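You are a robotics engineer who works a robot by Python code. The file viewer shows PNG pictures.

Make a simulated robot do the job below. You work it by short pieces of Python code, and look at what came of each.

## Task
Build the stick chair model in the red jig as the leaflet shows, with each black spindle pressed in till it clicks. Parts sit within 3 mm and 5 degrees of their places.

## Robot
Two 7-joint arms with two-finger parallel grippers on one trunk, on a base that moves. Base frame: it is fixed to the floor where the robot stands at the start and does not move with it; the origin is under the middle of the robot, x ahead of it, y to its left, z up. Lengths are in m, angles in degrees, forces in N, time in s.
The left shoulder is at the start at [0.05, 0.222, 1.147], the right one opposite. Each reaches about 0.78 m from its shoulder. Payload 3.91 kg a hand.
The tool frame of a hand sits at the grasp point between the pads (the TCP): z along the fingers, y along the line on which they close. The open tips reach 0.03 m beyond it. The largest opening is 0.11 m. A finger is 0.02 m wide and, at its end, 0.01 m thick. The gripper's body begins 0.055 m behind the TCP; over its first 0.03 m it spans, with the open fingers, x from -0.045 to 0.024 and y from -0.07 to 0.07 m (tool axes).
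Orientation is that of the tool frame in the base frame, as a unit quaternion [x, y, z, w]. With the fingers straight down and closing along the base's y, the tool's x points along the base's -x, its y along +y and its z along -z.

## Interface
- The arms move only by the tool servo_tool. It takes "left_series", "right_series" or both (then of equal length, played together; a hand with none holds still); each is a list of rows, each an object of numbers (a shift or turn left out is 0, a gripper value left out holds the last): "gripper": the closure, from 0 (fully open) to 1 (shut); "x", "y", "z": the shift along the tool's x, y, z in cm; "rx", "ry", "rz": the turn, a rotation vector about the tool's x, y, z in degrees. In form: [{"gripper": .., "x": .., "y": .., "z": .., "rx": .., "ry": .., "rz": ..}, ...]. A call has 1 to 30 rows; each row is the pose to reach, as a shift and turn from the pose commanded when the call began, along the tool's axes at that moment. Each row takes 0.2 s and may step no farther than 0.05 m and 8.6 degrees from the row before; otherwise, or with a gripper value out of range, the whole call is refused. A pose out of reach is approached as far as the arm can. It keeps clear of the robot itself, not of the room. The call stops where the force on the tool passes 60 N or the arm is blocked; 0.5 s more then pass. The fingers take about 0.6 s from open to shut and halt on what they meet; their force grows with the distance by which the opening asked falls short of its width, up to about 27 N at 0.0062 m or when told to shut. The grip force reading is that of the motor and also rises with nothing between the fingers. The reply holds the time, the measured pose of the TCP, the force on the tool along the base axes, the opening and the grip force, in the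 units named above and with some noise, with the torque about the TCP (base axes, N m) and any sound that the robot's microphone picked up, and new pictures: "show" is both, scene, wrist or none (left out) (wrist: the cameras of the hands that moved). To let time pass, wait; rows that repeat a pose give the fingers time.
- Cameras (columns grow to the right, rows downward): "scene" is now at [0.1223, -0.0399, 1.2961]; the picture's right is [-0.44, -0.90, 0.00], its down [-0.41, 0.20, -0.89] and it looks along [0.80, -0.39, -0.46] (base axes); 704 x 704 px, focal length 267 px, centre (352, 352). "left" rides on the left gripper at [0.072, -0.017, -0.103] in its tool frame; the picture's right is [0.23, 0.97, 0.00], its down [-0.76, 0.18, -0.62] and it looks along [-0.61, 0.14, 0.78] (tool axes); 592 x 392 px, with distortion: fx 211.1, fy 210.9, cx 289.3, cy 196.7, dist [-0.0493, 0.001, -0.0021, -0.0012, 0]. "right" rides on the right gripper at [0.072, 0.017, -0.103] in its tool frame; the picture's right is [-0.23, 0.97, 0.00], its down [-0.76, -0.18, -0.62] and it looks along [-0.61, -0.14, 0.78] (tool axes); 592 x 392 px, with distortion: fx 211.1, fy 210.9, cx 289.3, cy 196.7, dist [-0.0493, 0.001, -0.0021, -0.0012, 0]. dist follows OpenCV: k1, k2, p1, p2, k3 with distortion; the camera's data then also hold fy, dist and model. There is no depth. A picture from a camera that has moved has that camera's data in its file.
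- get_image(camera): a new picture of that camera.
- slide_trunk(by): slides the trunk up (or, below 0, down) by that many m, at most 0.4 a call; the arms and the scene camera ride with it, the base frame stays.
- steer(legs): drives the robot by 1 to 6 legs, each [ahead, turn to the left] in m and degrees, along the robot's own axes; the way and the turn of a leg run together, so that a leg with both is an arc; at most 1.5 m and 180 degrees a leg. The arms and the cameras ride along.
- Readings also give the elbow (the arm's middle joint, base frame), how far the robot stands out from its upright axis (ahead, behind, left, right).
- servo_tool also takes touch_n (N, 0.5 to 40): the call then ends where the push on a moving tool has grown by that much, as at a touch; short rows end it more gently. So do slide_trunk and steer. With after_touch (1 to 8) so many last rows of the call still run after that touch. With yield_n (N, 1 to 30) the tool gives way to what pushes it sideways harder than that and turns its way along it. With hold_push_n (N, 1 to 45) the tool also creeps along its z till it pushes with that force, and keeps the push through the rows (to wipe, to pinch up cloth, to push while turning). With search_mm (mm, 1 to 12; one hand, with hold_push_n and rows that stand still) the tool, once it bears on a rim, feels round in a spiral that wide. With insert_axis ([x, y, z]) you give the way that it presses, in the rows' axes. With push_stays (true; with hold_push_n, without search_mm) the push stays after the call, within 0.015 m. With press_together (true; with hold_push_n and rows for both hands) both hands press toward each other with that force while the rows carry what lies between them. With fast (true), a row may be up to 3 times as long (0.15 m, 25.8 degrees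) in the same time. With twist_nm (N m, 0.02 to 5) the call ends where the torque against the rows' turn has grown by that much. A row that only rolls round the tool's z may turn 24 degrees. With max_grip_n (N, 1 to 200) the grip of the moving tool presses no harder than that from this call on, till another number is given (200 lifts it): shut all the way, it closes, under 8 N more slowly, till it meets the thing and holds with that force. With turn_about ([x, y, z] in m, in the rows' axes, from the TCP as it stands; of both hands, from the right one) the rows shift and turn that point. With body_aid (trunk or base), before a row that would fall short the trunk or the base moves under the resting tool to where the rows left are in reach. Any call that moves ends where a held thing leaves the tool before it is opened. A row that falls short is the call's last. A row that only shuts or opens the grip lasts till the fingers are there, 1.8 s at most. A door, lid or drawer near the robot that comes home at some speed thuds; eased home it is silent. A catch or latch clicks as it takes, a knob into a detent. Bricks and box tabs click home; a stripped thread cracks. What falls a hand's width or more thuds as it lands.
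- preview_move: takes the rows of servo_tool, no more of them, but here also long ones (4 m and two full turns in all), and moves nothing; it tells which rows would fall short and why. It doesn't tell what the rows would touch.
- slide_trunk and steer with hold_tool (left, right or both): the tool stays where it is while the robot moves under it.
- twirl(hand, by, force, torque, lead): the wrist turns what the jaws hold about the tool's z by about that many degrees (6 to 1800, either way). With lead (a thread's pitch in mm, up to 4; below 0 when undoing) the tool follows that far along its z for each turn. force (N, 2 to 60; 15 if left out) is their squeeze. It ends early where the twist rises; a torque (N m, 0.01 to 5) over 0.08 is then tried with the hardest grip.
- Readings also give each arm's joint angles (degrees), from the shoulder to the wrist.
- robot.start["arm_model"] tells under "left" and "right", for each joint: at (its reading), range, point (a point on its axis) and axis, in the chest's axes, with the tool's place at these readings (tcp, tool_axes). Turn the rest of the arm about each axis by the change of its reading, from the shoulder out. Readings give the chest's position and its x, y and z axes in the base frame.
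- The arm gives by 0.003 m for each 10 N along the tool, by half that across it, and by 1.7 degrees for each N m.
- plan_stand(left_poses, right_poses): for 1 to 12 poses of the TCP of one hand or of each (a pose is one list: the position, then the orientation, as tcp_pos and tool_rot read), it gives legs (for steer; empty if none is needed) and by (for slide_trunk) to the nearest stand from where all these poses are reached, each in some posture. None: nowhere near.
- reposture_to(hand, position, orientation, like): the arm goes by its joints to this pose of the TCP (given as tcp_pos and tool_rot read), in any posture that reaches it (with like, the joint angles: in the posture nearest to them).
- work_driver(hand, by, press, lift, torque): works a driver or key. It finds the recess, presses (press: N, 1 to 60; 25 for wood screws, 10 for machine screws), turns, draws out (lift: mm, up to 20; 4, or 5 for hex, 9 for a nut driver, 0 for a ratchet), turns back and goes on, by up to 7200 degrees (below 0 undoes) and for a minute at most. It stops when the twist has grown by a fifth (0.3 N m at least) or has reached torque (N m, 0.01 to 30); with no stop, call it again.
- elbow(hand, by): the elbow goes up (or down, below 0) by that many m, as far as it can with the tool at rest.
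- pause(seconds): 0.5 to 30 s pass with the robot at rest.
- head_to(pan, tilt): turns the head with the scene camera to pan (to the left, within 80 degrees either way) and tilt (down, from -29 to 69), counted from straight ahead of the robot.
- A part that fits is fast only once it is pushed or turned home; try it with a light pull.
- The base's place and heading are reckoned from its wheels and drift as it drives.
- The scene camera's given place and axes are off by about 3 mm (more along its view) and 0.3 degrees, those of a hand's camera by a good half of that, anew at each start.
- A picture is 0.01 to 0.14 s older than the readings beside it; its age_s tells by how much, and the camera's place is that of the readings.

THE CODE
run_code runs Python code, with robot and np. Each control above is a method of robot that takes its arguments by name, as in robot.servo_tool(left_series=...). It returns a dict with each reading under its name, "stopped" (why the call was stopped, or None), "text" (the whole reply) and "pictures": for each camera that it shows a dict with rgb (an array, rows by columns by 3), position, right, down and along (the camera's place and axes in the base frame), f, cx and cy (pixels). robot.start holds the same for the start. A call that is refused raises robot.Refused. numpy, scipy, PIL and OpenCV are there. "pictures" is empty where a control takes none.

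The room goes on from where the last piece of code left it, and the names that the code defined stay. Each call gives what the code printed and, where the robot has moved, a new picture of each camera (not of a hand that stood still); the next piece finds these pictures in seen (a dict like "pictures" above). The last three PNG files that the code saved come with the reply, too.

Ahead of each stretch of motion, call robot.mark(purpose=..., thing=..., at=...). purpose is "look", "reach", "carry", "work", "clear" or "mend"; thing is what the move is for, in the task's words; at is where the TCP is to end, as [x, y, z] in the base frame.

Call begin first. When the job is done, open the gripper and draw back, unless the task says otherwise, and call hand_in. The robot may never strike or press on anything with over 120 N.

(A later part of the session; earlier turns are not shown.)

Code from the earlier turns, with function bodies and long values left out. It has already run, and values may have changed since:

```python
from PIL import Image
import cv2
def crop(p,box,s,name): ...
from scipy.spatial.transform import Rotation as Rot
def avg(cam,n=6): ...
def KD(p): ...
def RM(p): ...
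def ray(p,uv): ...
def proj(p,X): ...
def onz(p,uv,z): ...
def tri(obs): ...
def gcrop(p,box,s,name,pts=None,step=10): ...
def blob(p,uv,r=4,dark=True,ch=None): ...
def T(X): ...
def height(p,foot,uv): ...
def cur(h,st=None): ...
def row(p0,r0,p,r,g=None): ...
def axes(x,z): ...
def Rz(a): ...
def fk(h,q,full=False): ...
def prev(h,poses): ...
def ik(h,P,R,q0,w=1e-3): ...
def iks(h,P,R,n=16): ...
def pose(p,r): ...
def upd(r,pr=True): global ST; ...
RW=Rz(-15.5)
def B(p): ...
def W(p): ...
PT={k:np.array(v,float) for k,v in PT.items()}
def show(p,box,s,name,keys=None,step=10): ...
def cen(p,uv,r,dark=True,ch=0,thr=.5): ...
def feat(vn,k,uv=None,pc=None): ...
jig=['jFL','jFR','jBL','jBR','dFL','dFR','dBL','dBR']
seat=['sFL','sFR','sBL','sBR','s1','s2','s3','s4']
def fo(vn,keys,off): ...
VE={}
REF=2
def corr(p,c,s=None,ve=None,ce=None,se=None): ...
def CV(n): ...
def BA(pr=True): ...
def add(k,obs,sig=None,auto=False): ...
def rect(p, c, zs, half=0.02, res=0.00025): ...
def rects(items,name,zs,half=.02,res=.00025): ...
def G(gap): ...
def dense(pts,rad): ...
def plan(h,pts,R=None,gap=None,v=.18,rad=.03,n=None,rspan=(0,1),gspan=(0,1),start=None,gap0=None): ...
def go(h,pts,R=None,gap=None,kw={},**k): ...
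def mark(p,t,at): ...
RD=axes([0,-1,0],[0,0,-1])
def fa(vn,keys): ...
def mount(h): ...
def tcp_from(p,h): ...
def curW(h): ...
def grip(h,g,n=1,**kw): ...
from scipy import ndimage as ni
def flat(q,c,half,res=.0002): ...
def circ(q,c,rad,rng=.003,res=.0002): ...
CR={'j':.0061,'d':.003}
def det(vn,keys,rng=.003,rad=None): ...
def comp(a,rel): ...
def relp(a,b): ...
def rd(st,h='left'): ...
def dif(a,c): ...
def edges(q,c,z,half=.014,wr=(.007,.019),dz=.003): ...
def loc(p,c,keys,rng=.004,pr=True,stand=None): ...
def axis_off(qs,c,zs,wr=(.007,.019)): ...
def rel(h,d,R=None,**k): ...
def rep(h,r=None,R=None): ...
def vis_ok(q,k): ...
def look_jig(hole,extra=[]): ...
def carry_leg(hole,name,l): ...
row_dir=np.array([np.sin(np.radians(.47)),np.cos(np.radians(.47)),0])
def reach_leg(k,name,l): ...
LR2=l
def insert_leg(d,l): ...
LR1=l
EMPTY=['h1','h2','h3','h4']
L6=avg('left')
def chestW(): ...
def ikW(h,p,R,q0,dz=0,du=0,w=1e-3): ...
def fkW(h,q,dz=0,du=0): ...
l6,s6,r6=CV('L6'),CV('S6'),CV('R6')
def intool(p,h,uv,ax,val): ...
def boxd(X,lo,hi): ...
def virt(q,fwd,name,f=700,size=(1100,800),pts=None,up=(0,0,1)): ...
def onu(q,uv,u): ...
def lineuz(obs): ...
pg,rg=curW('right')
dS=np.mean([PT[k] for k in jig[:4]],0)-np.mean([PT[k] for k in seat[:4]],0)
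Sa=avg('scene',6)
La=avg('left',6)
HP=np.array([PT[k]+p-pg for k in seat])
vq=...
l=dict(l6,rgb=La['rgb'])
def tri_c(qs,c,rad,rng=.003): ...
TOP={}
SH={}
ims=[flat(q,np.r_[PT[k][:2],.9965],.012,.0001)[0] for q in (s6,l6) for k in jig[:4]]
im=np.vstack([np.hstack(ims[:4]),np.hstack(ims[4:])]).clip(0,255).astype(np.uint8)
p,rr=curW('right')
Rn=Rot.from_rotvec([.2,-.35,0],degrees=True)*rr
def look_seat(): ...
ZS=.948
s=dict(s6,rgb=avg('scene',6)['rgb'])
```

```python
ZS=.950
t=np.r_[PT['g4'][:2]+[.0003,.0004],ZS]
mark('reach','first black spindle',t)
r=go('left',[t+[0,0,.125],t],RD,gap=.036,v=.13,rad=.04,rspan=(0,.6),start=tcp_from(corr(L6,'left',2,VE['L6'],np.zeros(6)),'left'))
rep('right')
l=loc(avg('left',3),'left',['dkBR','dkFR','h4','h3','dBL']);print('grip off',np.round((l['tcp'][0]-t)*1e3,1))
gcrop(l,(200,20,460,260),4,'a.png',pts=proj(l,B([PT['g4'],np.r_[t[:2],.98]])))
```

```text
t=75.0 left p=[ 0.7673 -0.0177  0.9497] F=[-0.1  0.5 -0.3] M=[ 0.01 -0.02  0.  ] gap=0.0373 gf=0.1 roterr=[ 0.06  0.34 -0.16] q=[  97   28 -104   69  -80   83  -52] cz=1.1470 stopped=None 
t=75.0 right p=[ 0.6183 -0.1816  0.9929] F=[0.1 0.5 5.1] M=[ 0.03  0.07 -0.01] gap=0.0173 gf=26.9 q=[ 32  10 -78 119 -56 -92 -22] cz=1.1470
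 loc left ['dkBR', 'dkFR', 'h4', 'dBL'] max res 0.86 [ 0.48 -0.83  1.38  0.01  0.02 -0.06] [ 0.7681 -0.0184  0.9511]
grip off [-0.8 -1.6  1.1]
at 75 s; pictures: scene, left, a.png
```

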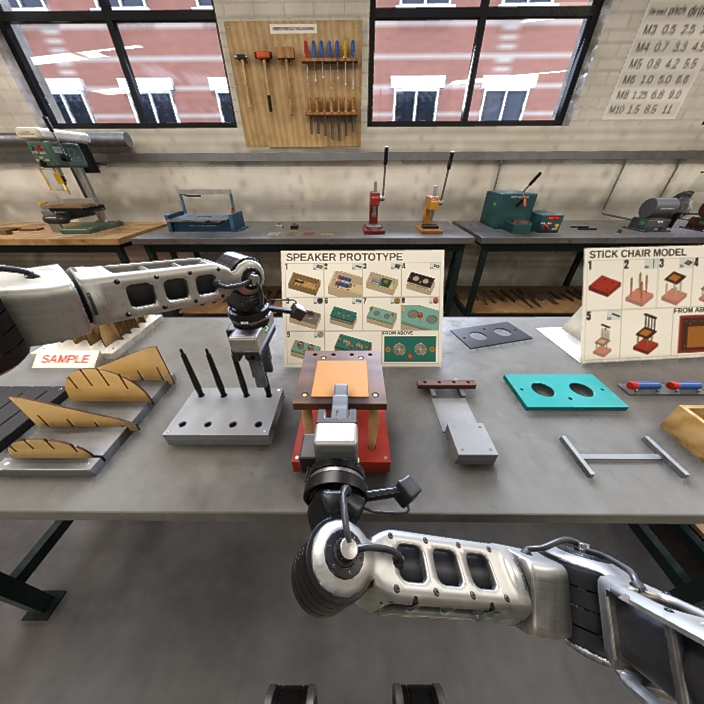

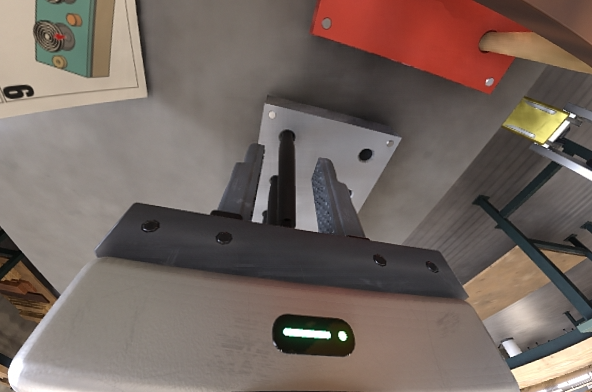

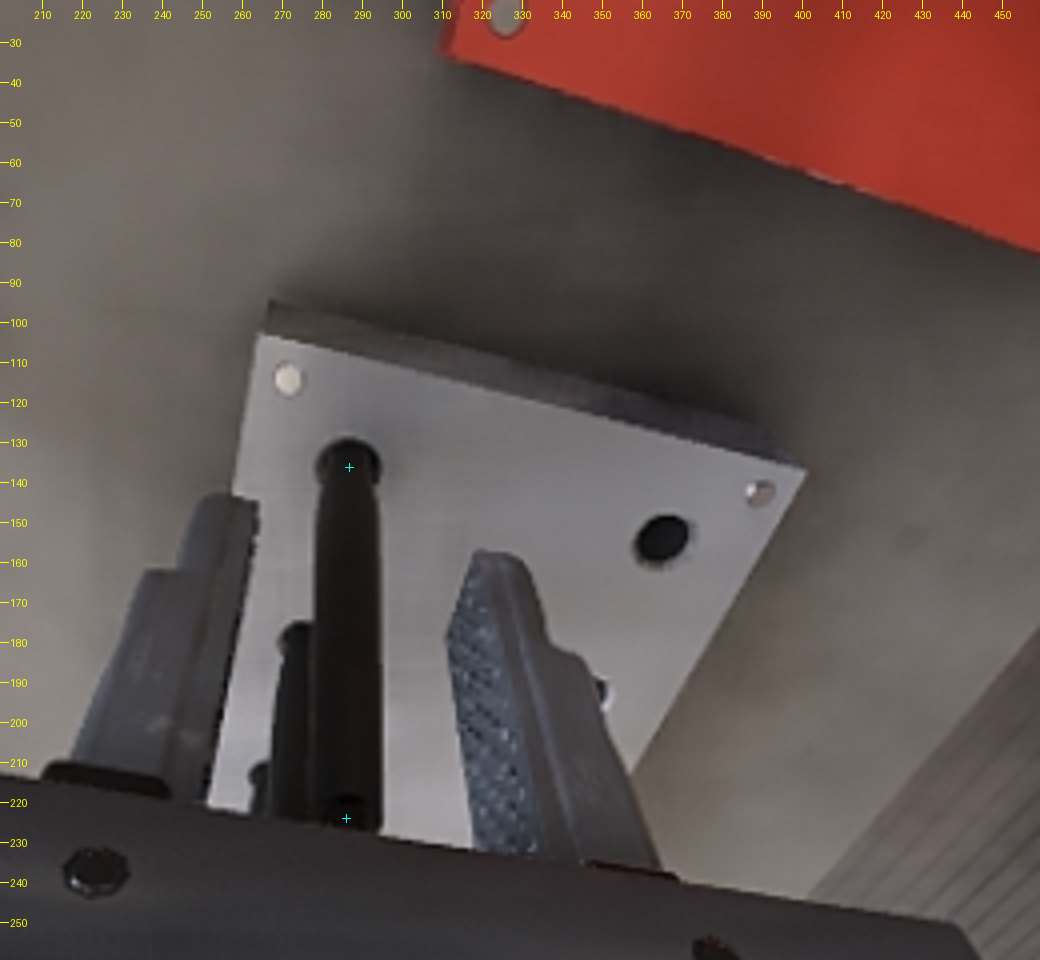

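```python
QF=['q1','q2','q3','q4']
for k,j in zip(['eFL','eFR','eBL','eBR'],jig[:4]): PT[k]=np.r_[PT[j][:2]+[.0006,-.0006],.997];CR[k]=.003
def scene_now(n=4):
    p=avg('scene',n);return loc(p,'scene',['dkBR','h1','h2','h3','h4','r1','r2','r3','r4'],rng=.003)
def look_sp(hole):
    p=avg('left',4);q=corr(p,'left',REF)
    l=loc(p,'left',[k for k in QF+['eFL','eFR','eBL','eBR'] if k!=hole and vis_ok(q,k)])
    s=scene_now();rq=corr(avg('right',3),'right',REF)
    rects([(s,PT[hole]),(l,PT[hole]),(rq,PT[hole])],'b.png',(.98,1.14),res=.0002)
    gcrop(l,(200,0,420,200),5,'a.png',pts=proj(l,B([PT[k] for k in ['q1','q2','q3','q4','eBL','eBR']])))
    return l,s,rq
def carry_sp(hole,name,l,t0):
    grip('left',1,2)
    p=l['tcp'][0];off=np.array([0,p[1]-t0[1],0]);t=np.r_[PT[hole][:2],1.118]+off
    mark('carry',name,t-[0,0,.03])
    pts=[np.r_[p[:2],1.14]]
    if hole!='q1': pts+=[[.705,-.10,1.14],[.705,t[1]+.004,1.138]]
    go('left',pts+[t+[0,0,.02],t],RD,v=.14,rad=.05,start=l['tcp'])
    rep('right')
    return look_sp(hole)
l,s,rq=carry_sp('q1','first black spindle',l,t)
d=axis_off([l,s],PT['q1'],[1.03,1.04,1.055])
```

```text
t=75.7 left p=[ 0.7678 -0.0188  0.9499] F=[0.1 0.3 0.6] M=[-0.02 -0.08  0.01] gap=0.0111 gf=26.4 q=[  97   29 -104   69  -81   83  -51] cz=1.1470 Fmean=[0.6 0.1 0.1] stopped=None 
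t=78.6 left p=[ 0.7416 -0.133   1.1167] F=[ 0.7  0.8 -0.5] M=[-0.02 -0.03  0.  ] gap=0.0110 gf=27.0 roterr=[-0.02  0.26 -0.14] q=[111  12 -96  60 -71  99 -42] cz=1.1489 stopped=None 
t=78.6 right p=[ 0.6181 -0.182   0.9929] F=[-0.9  0.1  5.7] M=[0.   0.02 0.04] gap=0.0173 gf=26.4 q=[ 32  10 -79 119 -56 -92 -22] cz=1.1489
 loc left ['q2', 'q3', 'eFL', 'eFR', 'eBR'] max res 0.58 [ 1.52  1.04 -0.95  0.07 -0.1  -0.14] [ 0.7431 -0.1314  1.1158]
 loc scene ['dkBR', 'h1', 'h2', 'h3', 'h4', 'r1', 'r2', 'r3', 'r4'] max res 0.36 [ 0.05 -0.23  0.23  0.04 -0.03 -0.02] 
  z 1.03 off mm [-0.94  1.26] w [np.float64(9.7), np.float64(9.4)]
  z 1.04 off mm [-2.08  1.57] w [np.float64(8.6), np.float64(9.4)]
  z 1.055 off mm [6.87 2.79] w [np.float64(8.4), np.float64(11.4)]
at 79 s; pictures: scene, left, b.png, a.png
```

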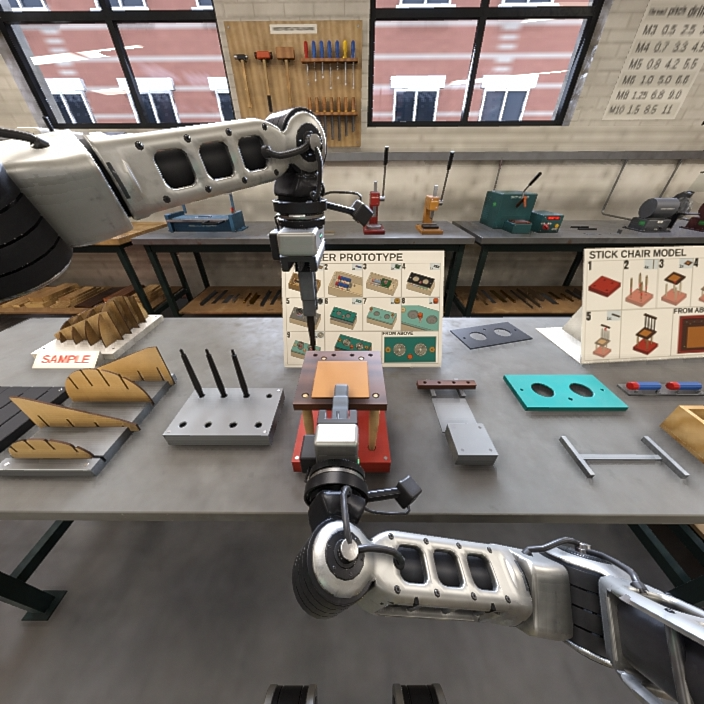

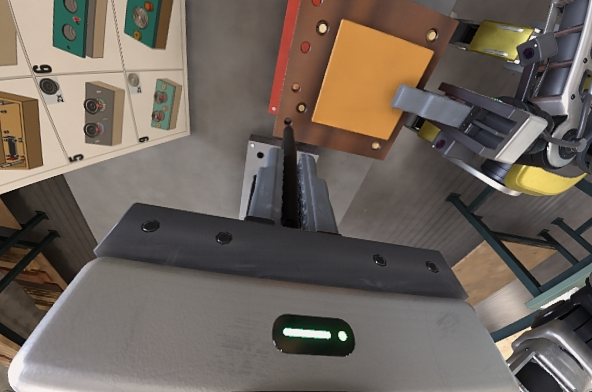

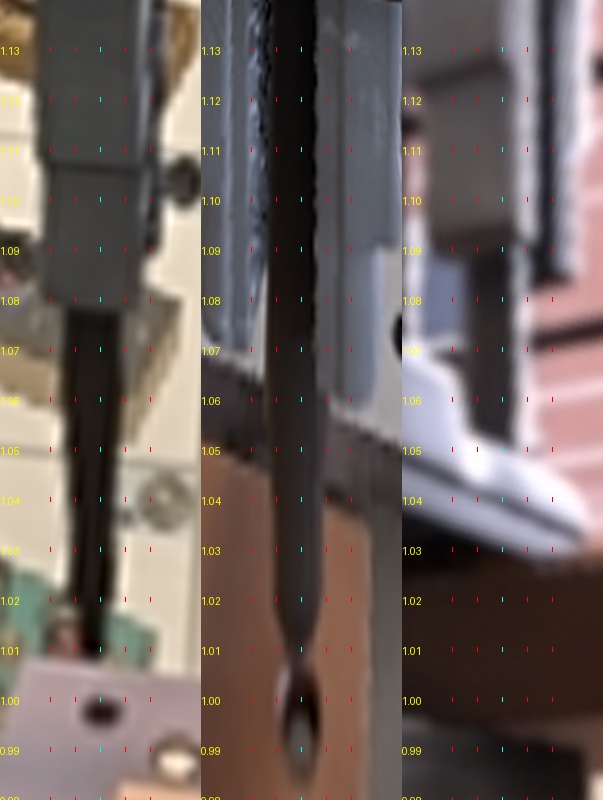

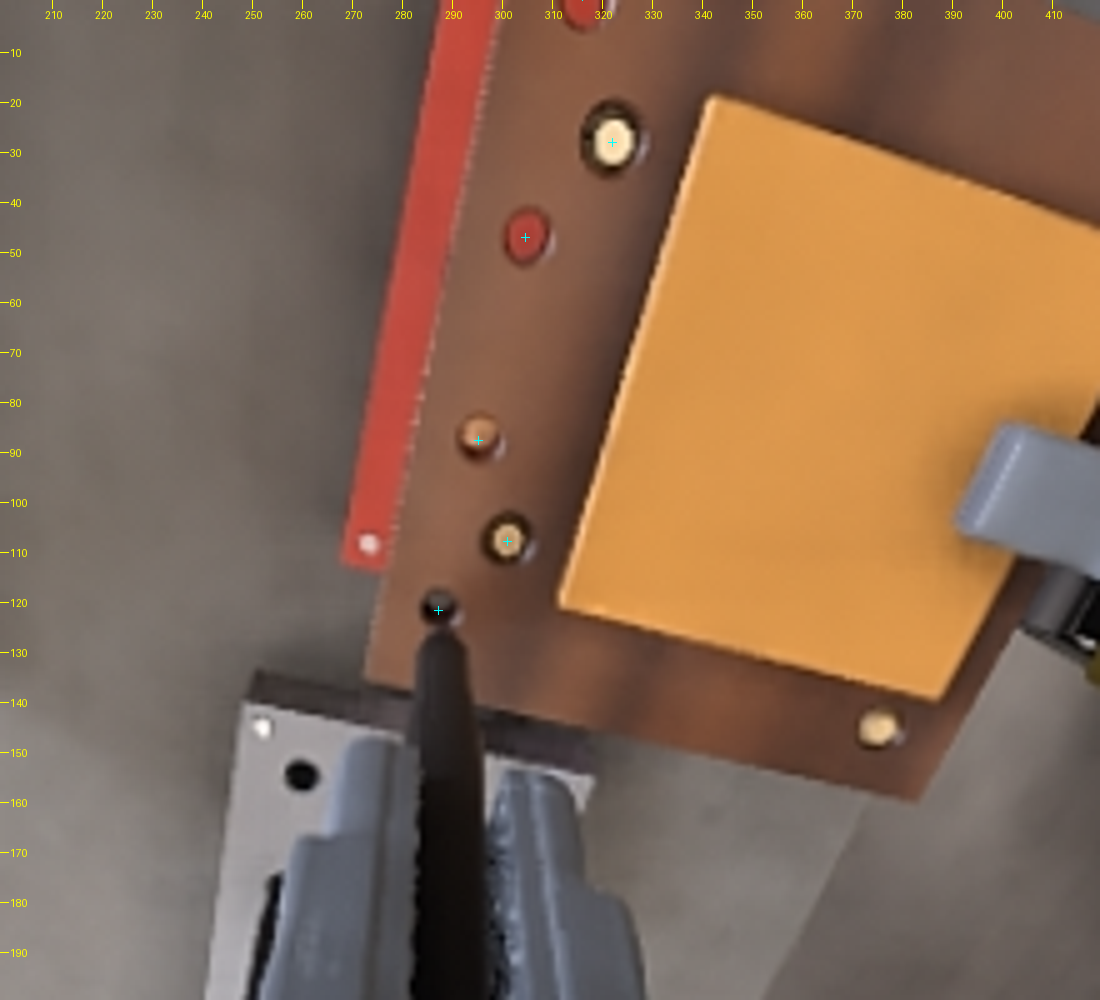

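```python
def dark_c(q,c,z,half=.012,dz=.003):
    im,a,zz,n=rect(dict(q,rgb=q['rgb'].astype(np.float32)),c,(z-dz,z+dz),half,.0001)
    o=[]
    for rowv in ni.gaussian_filter(im.max(2),(3,2))[::6]:
        i0=np.argmin(ni.gaussian_filter1d(rowv,15)+(np.abs(a)>.004)*1e3);g=np.gradient(rowv)
        e=[]
        for sg in (-1,1):
            idx=i0+sg*np.arange(5,95);idx=idx[(idx>0)&(idx<len(a)-1)];gg=sg*g[idx]
            pk=[j for j in range(1,len(gg)-1) if gg[j]>=gg[j-1] and gg[j]>=gg[j+1] and gg[j]>.45*gg.max()]
            if not pk:break
            j=pk[0];w=np.clip(gg[max(0,j-8):j+9]-.5*gg[j],0,None);e.append((a[idx][max(0,j-8):j+9]*w).sum()/w.sum())
        if len(e)==2:o.append(e)
    o=np.median(o,0);return o.mean(),o[1]-o[0],n
def sp_off(qs,c,zs):
    out=[]
    for z in zs:
        E=[dark_c(q,c,z) for q in qs];d=np.linalg.lstsq(np.array([e[2] for e in E]),np.array([e[0] for e in E]),rcond=None)[0]
        print('  z',z,'off mm',np.round(d*1e3,2),'w',[round(float(e[1])*1e3,1) for e in E]);out.append(d)
    return np.array(out)
sp_off([l,s],PT['q1'],[1.025,1.035,1.05,1.07])
r=rel('left',[[.0007,-.0016,-.003],[.0007,-.0016,-.026]],v=.015,rad=.002,kw=dict(touch_n=4))
rep('right');l,s,rq=look_sp('q1');sp_off([l,s],PT['q1'],[1.012,1.025,1.05])
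```

```text
z 1.025 off mm [-1.33  1.46] w [9.0, 9.5]
  z 1.035 off mm [-0.99  1.45] w [9.8, 7.9]
  z 1.05 off mm [-1.6   1.69] w [9.2, 10.8]
  z 1.07 off mm [-2.61  1.16] w [9.9, 11.9]
t=80.5 left p=[ 0.745  -0.1364  1.1028] F=[-0.   0.4  0.7] M=[0.01 0.01 0.  ] gap=0.0110 gf=27.1 q=[110  12 -97  61 -72  98 -42] cz=1.1487 stopped=stopped in row 7 (left hand): the force on the tool changed by as much as was asked 
t=80.5 right p=[ 0.6193 -0.1822  0.9928] F=[0.2 0.1 0.7] M=[ 0.02 -0.   -0.01] gap=0.0173 gf=27.3 q=[ 32  10 -78 119 -55 -92 -22] cz=1.1487
 loc left ['q2', 'q3', 'eFL', 'eFR', 'eBL', 'eBR'] max res 0.59 [ 0.35  1.16 -0.    0.1  -0.03 -0.12] [ 0.7452 -0.1349  1.1029]
 loc scene ['dkBR', 'h1', 'h2', 'h3', 'h4', 'r1', 'r2', 'r3', 'r4'] max res 0.42 [-0.01 -0.23  0.22  0.06 -0.02 -0.04] 
  z 1.012 off mm [ 0.85 -2.3 ] w [9.5, 9.4]
  z 1.025 off mm [ 1.14 -2.04] w [11.5, 9.3]
  z 1.05 off mm [-1.73 -2.76] w [13.1, 12.5]
at 81 s; pictures: scene, left, b.png, a.png
```

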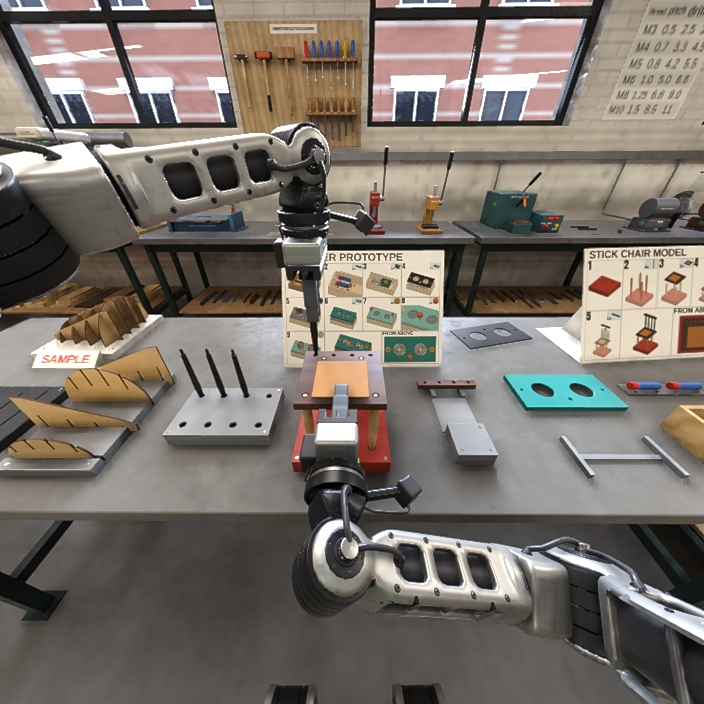

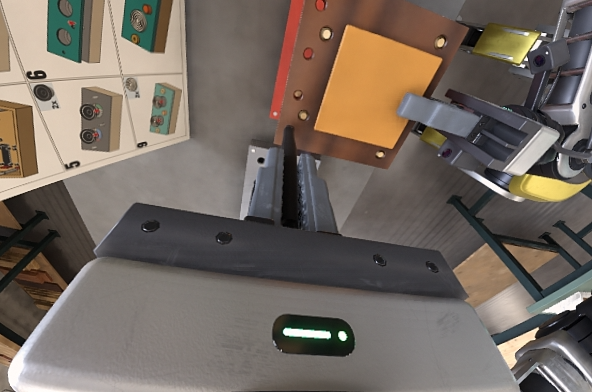

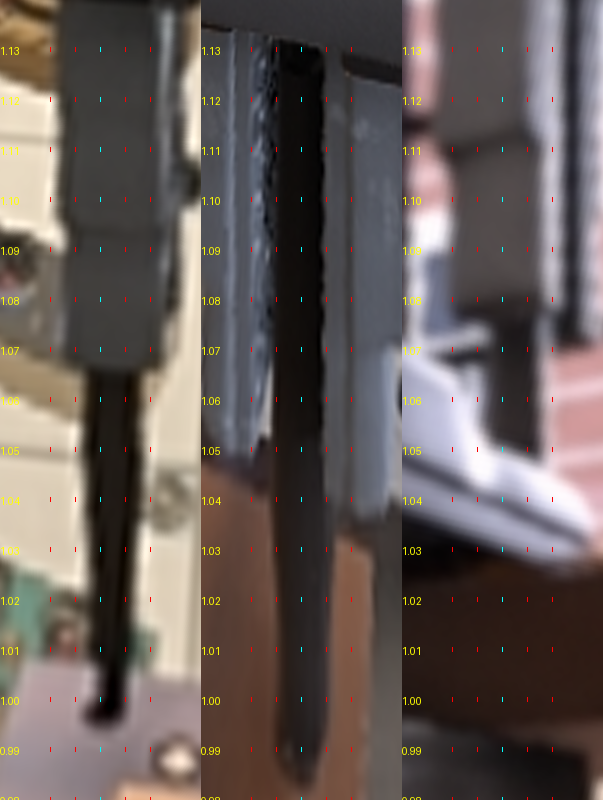

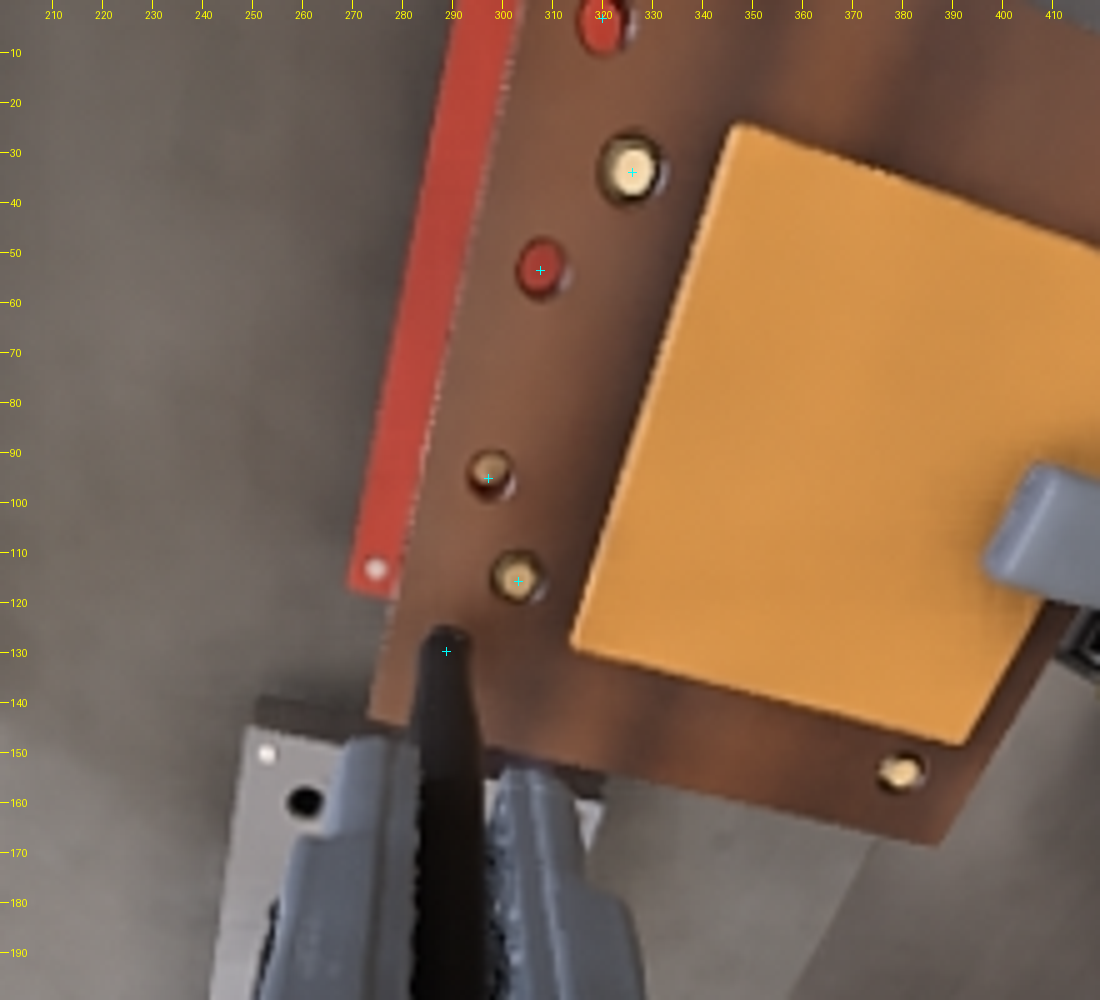

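```python
r=rel('left',[[-.0005,.0013,-.0006],[-.0005,.0013,-.015]],n=9,rad=.001,kw=dict(touch_n=6))
rep('right');l,s,rq=look_sp('q1');sp_off([l,s],PT['q1'],[1.012,1.025,1.05])
```

```text
t=82.6 left p=[ 0.7447 -0.1325  1.0918] F=[-1.4 -0.2  6. ] M=[-0.02  0.12  0.  ] gap=0.0110 gf=27.2 q=[109  13 -97  62 -72  97 -41] cz=1.1490 stopped=None {'heard': 'snap'}
t=82.6 right p=[ 0.6179 -0.1837  0.9914] F=[ 1.2 -0.3  0.7] M=[-0.01  0.08  0.04] gap=0.0173 gf=27.1 q=[ 32  10 -78 119 -55 -92 -22] cz=1.1490
 loc left ['q2', 'q3', 'eFL', 'eFR', 'eBL', 'eBR'] max res 0.89 [-0.57  0.54  0.13  0.01  0.02 -0.02] [ 0.744  -0.1321  1.0919]
 loc scene ['dkBR', 'h1', 'h2', 'h3', 'h4', 'r1', 'r2', 'r3', 'r4'] max res 0.37 [ 0.04 -0.23  0.23  0.04 -0.02 -0.02] 
  z 1.012 off mm [-0.23 -0.45] w [10.3, 9.4]
  z 1.025 off mm [-0.33 -0.22] w [11.9, 9.6]
  z 1.05 off mm [-2.11 -0.14] w [11.0, 11.0]
at 83 s; pictures: scene, left, b.png, a.png
```

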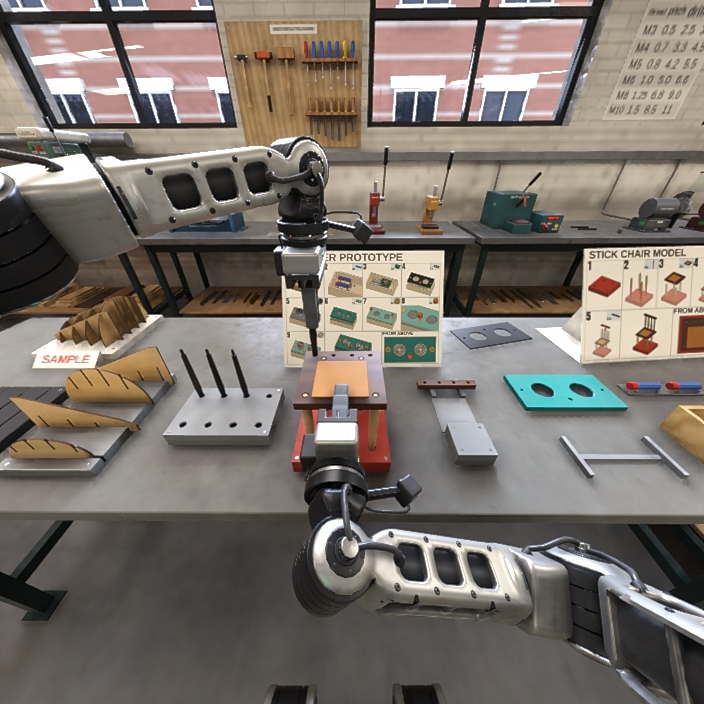

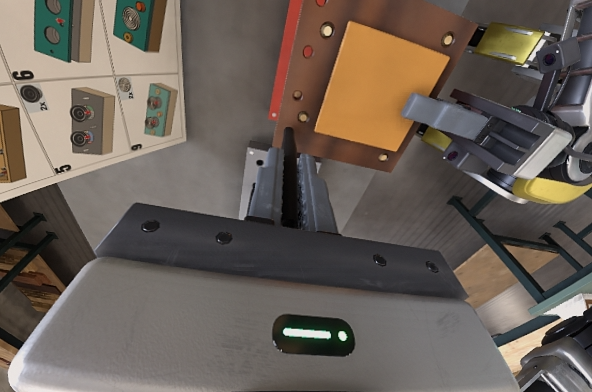

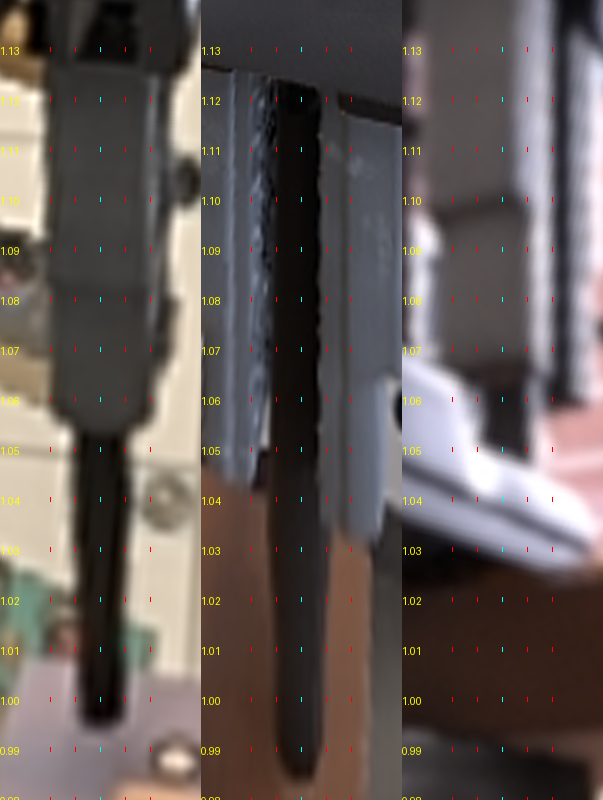

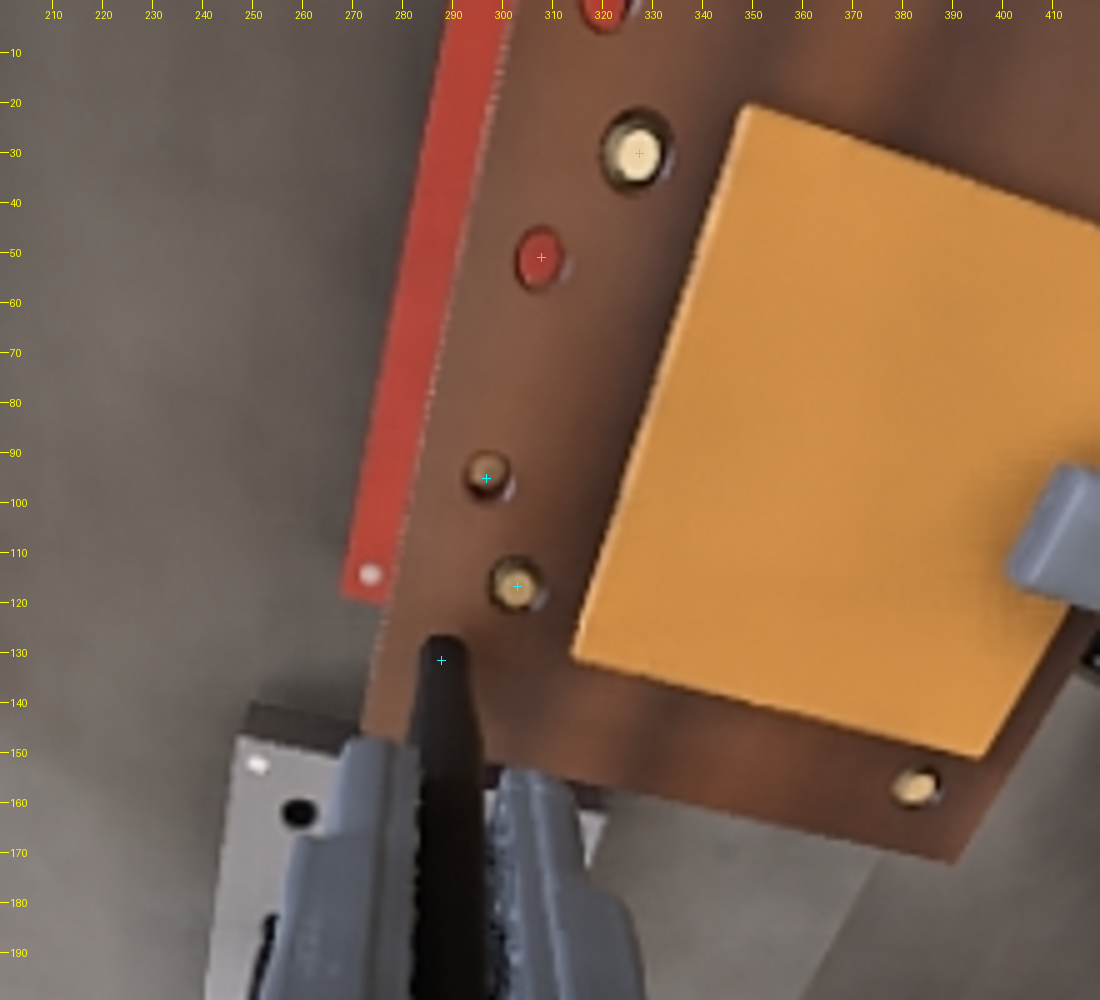

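```python
def zrows(h,zs,**kw):
    r=upd(robot.servo_tool(**{h+'_series':[{'z':float(z*100)} for z in zs]},**kw),False);rep(h,r);return r
mark('work','first black spindle',l['tcp'][0])
r=zrows('left',[-.003,-.006,-.006,-.006,-.006]);rep('right',r)
```

```text
t=83.9 left p=[ 0.7442 -0.1332  1.0934] F=[-2.3 -0.8 -4.5] M=[ 0.01 -0.05  0.  ] gap=0.0110 gf=27.1 q=[109  13 -97  62 -72  97 -41] cz=1.1489 Fmean=[-1.7 -0.5 -3.9] stopped=None 
t=83.9 right p=[ 0.6187 -0.1815  0.9929] F=[2.6 1.2 3. ] M=[ 0.11 -0.16 -0.01] gap=0.0173 gf=26.8 q=[ 32  10 -78 119 -56 -92 -22] cz=1.1489 Fmean=[1.4 0.6 1.8] stopped=None
at 84 s; pictures: scene
```

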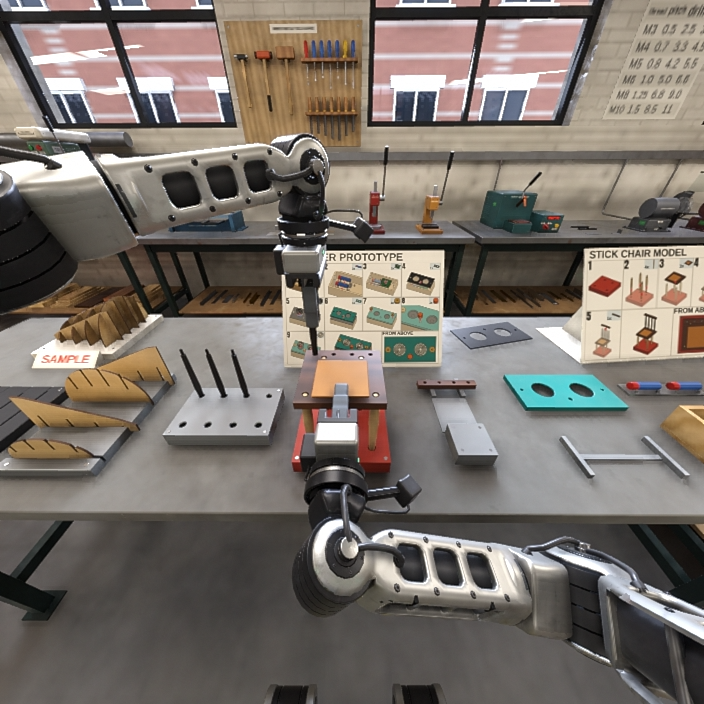

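```python
def release_sp(name,l,dz=.0022):
    mark('clear',name,l['tcp'][0])
    r=upd(robot.servo_tool(left_series=[{'z':dz*100},{'z':dz*100,'gripper':G(.04)},{'z':dz*100}]),False);rep('left',r);rep('right')
    return look_sp(None)
def reach_sp(i,name,l):
    p=l['tcp'][0];t=np.r_[PT['g%d'%i][:2]+[.0003,.0004],ZS]
    mark('reach',name,t)
    go('left',[[p[0],-.085,1.115],t+[0,0,.15],t],RD,gap=.036,v=.18,rad=.045,start=l['tcp'])
    p=avg('left',3);q=corr(p,'left',REF)
    l=loc(p,'left',[k for k in ['dkBR','dkFR']+EMPTY if vis_ok(q,k)]);e=l['tcp'][0]-t;print('grip off',np.round(e*1e3,1))
    assert np.abs(e).max()<.0035
    return l,t
QF=['q2','q3','q4']
def look_sp(hole,tgt=None):
    p=avg('left',4);q=corr(p,'left',REF)
    l=loc(p,'left',[k for k in QF+['eFL','eFR','eBL','eBR'] if k!=hole and vis_ok(q,k)])
    if hole is None:return l
    s=scene_now();rq=corr(avg('right',3),'right',REF)
    rects([(s,PT[hole]),(l,PT[hole]),(rq,PT[hole])],'b.png',(.98,1.14),res=.0002)
    gcrop(l,(200,0,420,200),5,'a.png',pts=proj(l,B([PT[k] for k in ['q1','q2','q3','q4','eBL','eBR']])))
    return l,s,rq
l=release_sp('first black spindle',l)
l,t=reach_sp(3,'second black spindle',l);zg=l['tcp'][0][2]
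s=scene_now();print('holes now',[np.round((circ(s,PT[k],.0041)[0]-PT[k])*1e3,1) for k in QF])
gcrop(s,(270,260,420,430),6,'c.png',pts=proj(s,B([PT['q1']+[0,0,.135]])))
l,s,rq=carry_sp('q2','second black spindle',l,t)
d=sp_off([l,s],PT['q2'],[1.025,1.035,1.05,1.07])
```

```text
t=84.8 left p=[ 0.7447 -0.134   1.0933] F=[ 0.2  0.3 -0.1] M=[ 0.03  0.01 -0.01] gap=0.0399 gf=0.1 q=[109  13 -97  62 -72  97 -41] cz=1.1489 Fmean=[-0.1  0.2 -0. ] stopped=None 
t=84.8 right p=[ 0.6189 -0.1801  0.9933] F=[-0.3  0.1  2. ] M=[-0.    0.01 -0.01] gap=0.0173 gf=26.9 q=[ 32  10 -78 119 -55 -92 -22] cz=1.1489
 loc left ['q2', 'q3', 'eFL', 'eFR', 'eBL', 'eBR'] max res 0.61 [-0.13  0.48 -0.49  0.04 -0.01 -0.12] [ 0.7446 -0.1334  1.0928]
t=87.2 left p=[0.7651 0.0359 0.9481] F=[ 0.9 -0.3  0.1] M=[0.02 0.03 0.02] gap=0.0369 gf=0.1 roterr=[-0.08 -0.18  0.01] q=[  96   36 -103   71  -82   83  -56] cz=1.1485 stopped=None 
 loc left ['dkBR', 'h3', 'h4'] max res 0.65 [ 0.47 -1.08  3.02 -0.01 -0.    0.12] [0.7657 0.0349 0.9511]
grip off [-3.6  1.7  1.1]
Traceback (most recent call last):
  File "code48", line 23, in <module>
    l,t=reach_sp(3,'second black spindle',l);zg=l['tcp'][0][2]
        ~~~~~~~~^^^^^^^^^^^^^^^^^^^^^^^^^^^^
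  File "code48", line 11, in reach_sp
    assert np.abs(e).max()<.0035
           ^^^^^^^^^^^^^^^^^^^^^
AssertionError
at 87 s; pictures: scene, left
```

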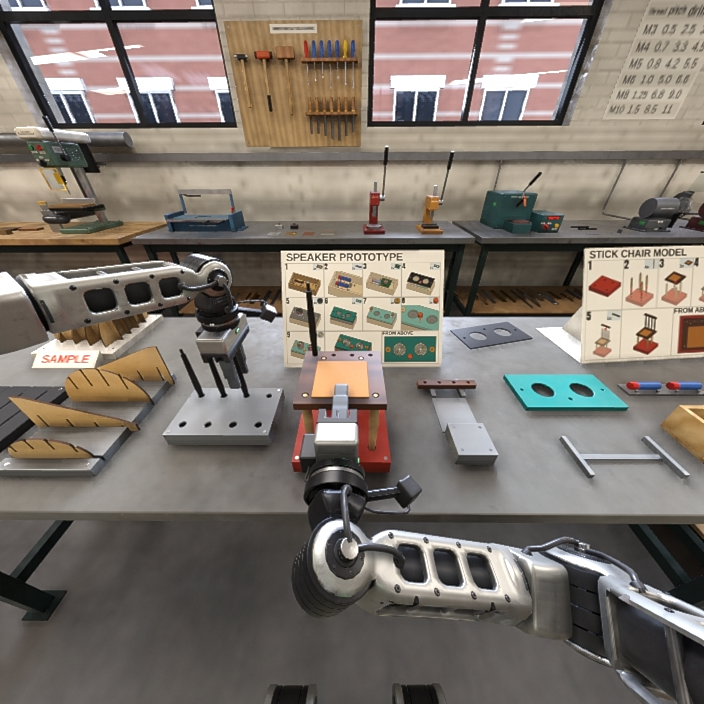

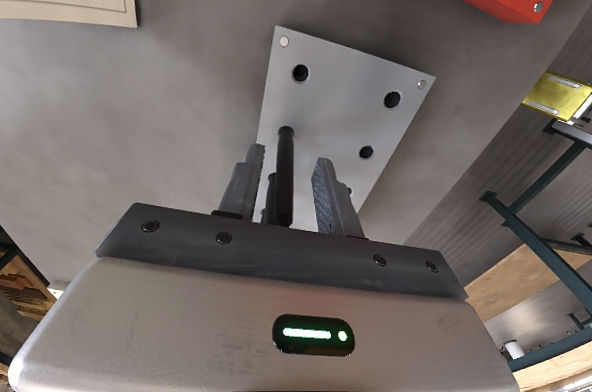

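```python
def look_rack(i):
    t=np.r_[PT['g%d'%i][:2]+[.0003,.0004],ZS]
    p=avg('left',3);q=corr(p,'left',REF)
    l=loc(p,'left',[k for k in ['dkBR','dkFR']+EMPTY if vis_ok(q,k)]);print('grip off',np.round((l['tcp'][0]-t)*1e3,1));return l,t
def reach_sp(i,name,l):
    p=l['tcp'][0];t=np.r_[PT['g%d'%i][:2]+[.0003,.0004],ZS]
    mark('reach',name,t)
    go('left',[[p[0],-.085,1.115],t+[0,0,.15],t],RD,gap=.036,v=.17,rad=.045,start=l['tcp'])
    return look_rack(i)
def tail(rows,p0,r0,R,pts): return rows+[row(p0,r0,p,R) for p in pts]
def play(h,rows,R=None,**kw):
    pv=robot.preview_move(**{h+'_series':rows})['text']
    if 'every row is in reach' not in pv: raise RuntimeError(pv)
    r=upd(robot.servo_tool(**{h+'_series':rows},**kw),False);rep(h,r,R);return r
def carry_sp(i,hole,name,l,t0):
    p,r0=l['tcp'];du=(t0[0]-p[0])*.7 if abs(t0[0]-p[0])>.0015 else 0
    play('left',[row(p,r0,p+[du,0,0],r0,1)]*3)
    l,_=look_rack(i);p,r0=l['tcp'];zg=p[2]
    t=np.r_[PT[hole][:2],zg+.159]+[0,p[1]-t0[1],0]
    mark('carry',name,t-[0,0,.018])
    pts=[np.r_[p[:2],1.14],[.705,-.085,1.14],[.705,t[1],1.135],t+[0,0,.018],t+[0,0,.010]]
    rows=plan('left',pts,RD,v=.14,rad=.05,start=l['tcp'])
    D=dense([p]+pts,.05);near=D[np.abs(D[:,0]-.744)<.03];near=near[near[:,1]<-.09];print(len(rows),'side gap to neighbour',t[1]+.034-near[:,1].max()-.016)
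    play('left',tail(rows,p,r0,RD,[t+[0,0,z] for z in (.007,.0045,.002,0)]),RD);rep('right')
    return look_sp(hole)+(zg,)
l,t=look_rack(3)
s=scene_now();print('holes now',[np.round((circ(s,PT[k],.0041)[0]-PT[k])*1e3,1) for k in QF])
gcrop(s,(270,260,420,430),6,'c.png',pts=proj(s,B([PT['q1']+[0,0,.135]])))
l,s,rq,zg=carry_sp(3,'q2','second black spindle',l,t)
d=sp_off([l,s],PT['q2'],[1.02,1.03,1.045,1.06])
```

```text
loc left ['dkBR', 'h3', 'h4'] max res 0.64 [ 0.47 -1.08  3.03 -0.01 -0.    0.12] [0.7657 0.0349 0.9512]
grip off [-3.6  1.7  1.2]
 loc scene ['dkBR', 'h1', 'h2', 'h3', 'h4', 'r1', 'r2', 'r3', 'r4'] max res 0.65 [ 0.09 -0.25  0.14  0.05 -0.02 -0.03] 
holes now [array([-0.6, -0.4,  0. ]), array([-0.7, -0.4,  0. ]), array([-0.7, -0.2,  0. ])]
t=87.9 left p=[0.769  0.0345 0.9495] F=[0.3 0.3 0.5] M=[-0.03  0.01  0.01] gap=0.0107 gf=27.0 q=[  96   35 -103   69  -82   83  -57] cz=1.1485 Fmean=[ 0.2 -0.3 -0. ] stopped=None 
 loc left ['dkBR', 'h2', 'h3', 'h4'] max res 0.68 [ 0.29 -0.21  2.37  0.03  0.01  0.07] [0.7692 0.0344 0.9519]
grip off [-0.1  1.2  1.9]
16 side gap to neighbour 0.015074269185673575
t=92.3 left p=[ 0.7459 -0.1636  1.1093] F=[ 0.3 -0.4  0.5] M=[ 0.03 -0.    0.04] gap=0.0107 gf=26.8 roterr=[-0.06 -0.21  0.14] q=[110   7 -95  56 -72  99 -41] cz=1.1490 stopped=None 
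t=92.3 right p=[ 0.619  -0.1802  0.9933] F=[0.9 0.8 0.9] M=[-0.03  0.03  0.04] gap=0.0173 gf=27.2 q=[ 32  10 -78 119 -55 -92 -22] cz=1.1490
 loc left ['q3', 'q4', 'eFL', 'eFR', 'eBR'] max res 0.57 [-0.37 -0.58 -0.46 -0.02 -0.   -0.15] [ 0.7459 -0.1643  1.1088]
 loc scene ['dkBR', 'h1', 'h2', 'h3', 'h4', 'r1', 'r2', 'r3', 'r4'] max res 0.35 [-0.01 -0.19  0.27  0.04 -0.02 -0.01] 
  z 1.02 off mm [ 2.58 -1.33] w [10.1, 9.2]
  z 1.03 off mm [ 2.39 -1.14] w [11.1, 7.9]
  z 1.045 off mm [ 2.3 -1. ] w [12.9, 9.5]
  z 1.06 off mm [ 1.52 -0.89] w [10.4, 11.1]
at 92 s; pictures: scene, left, c.png, b.png, a.png
```

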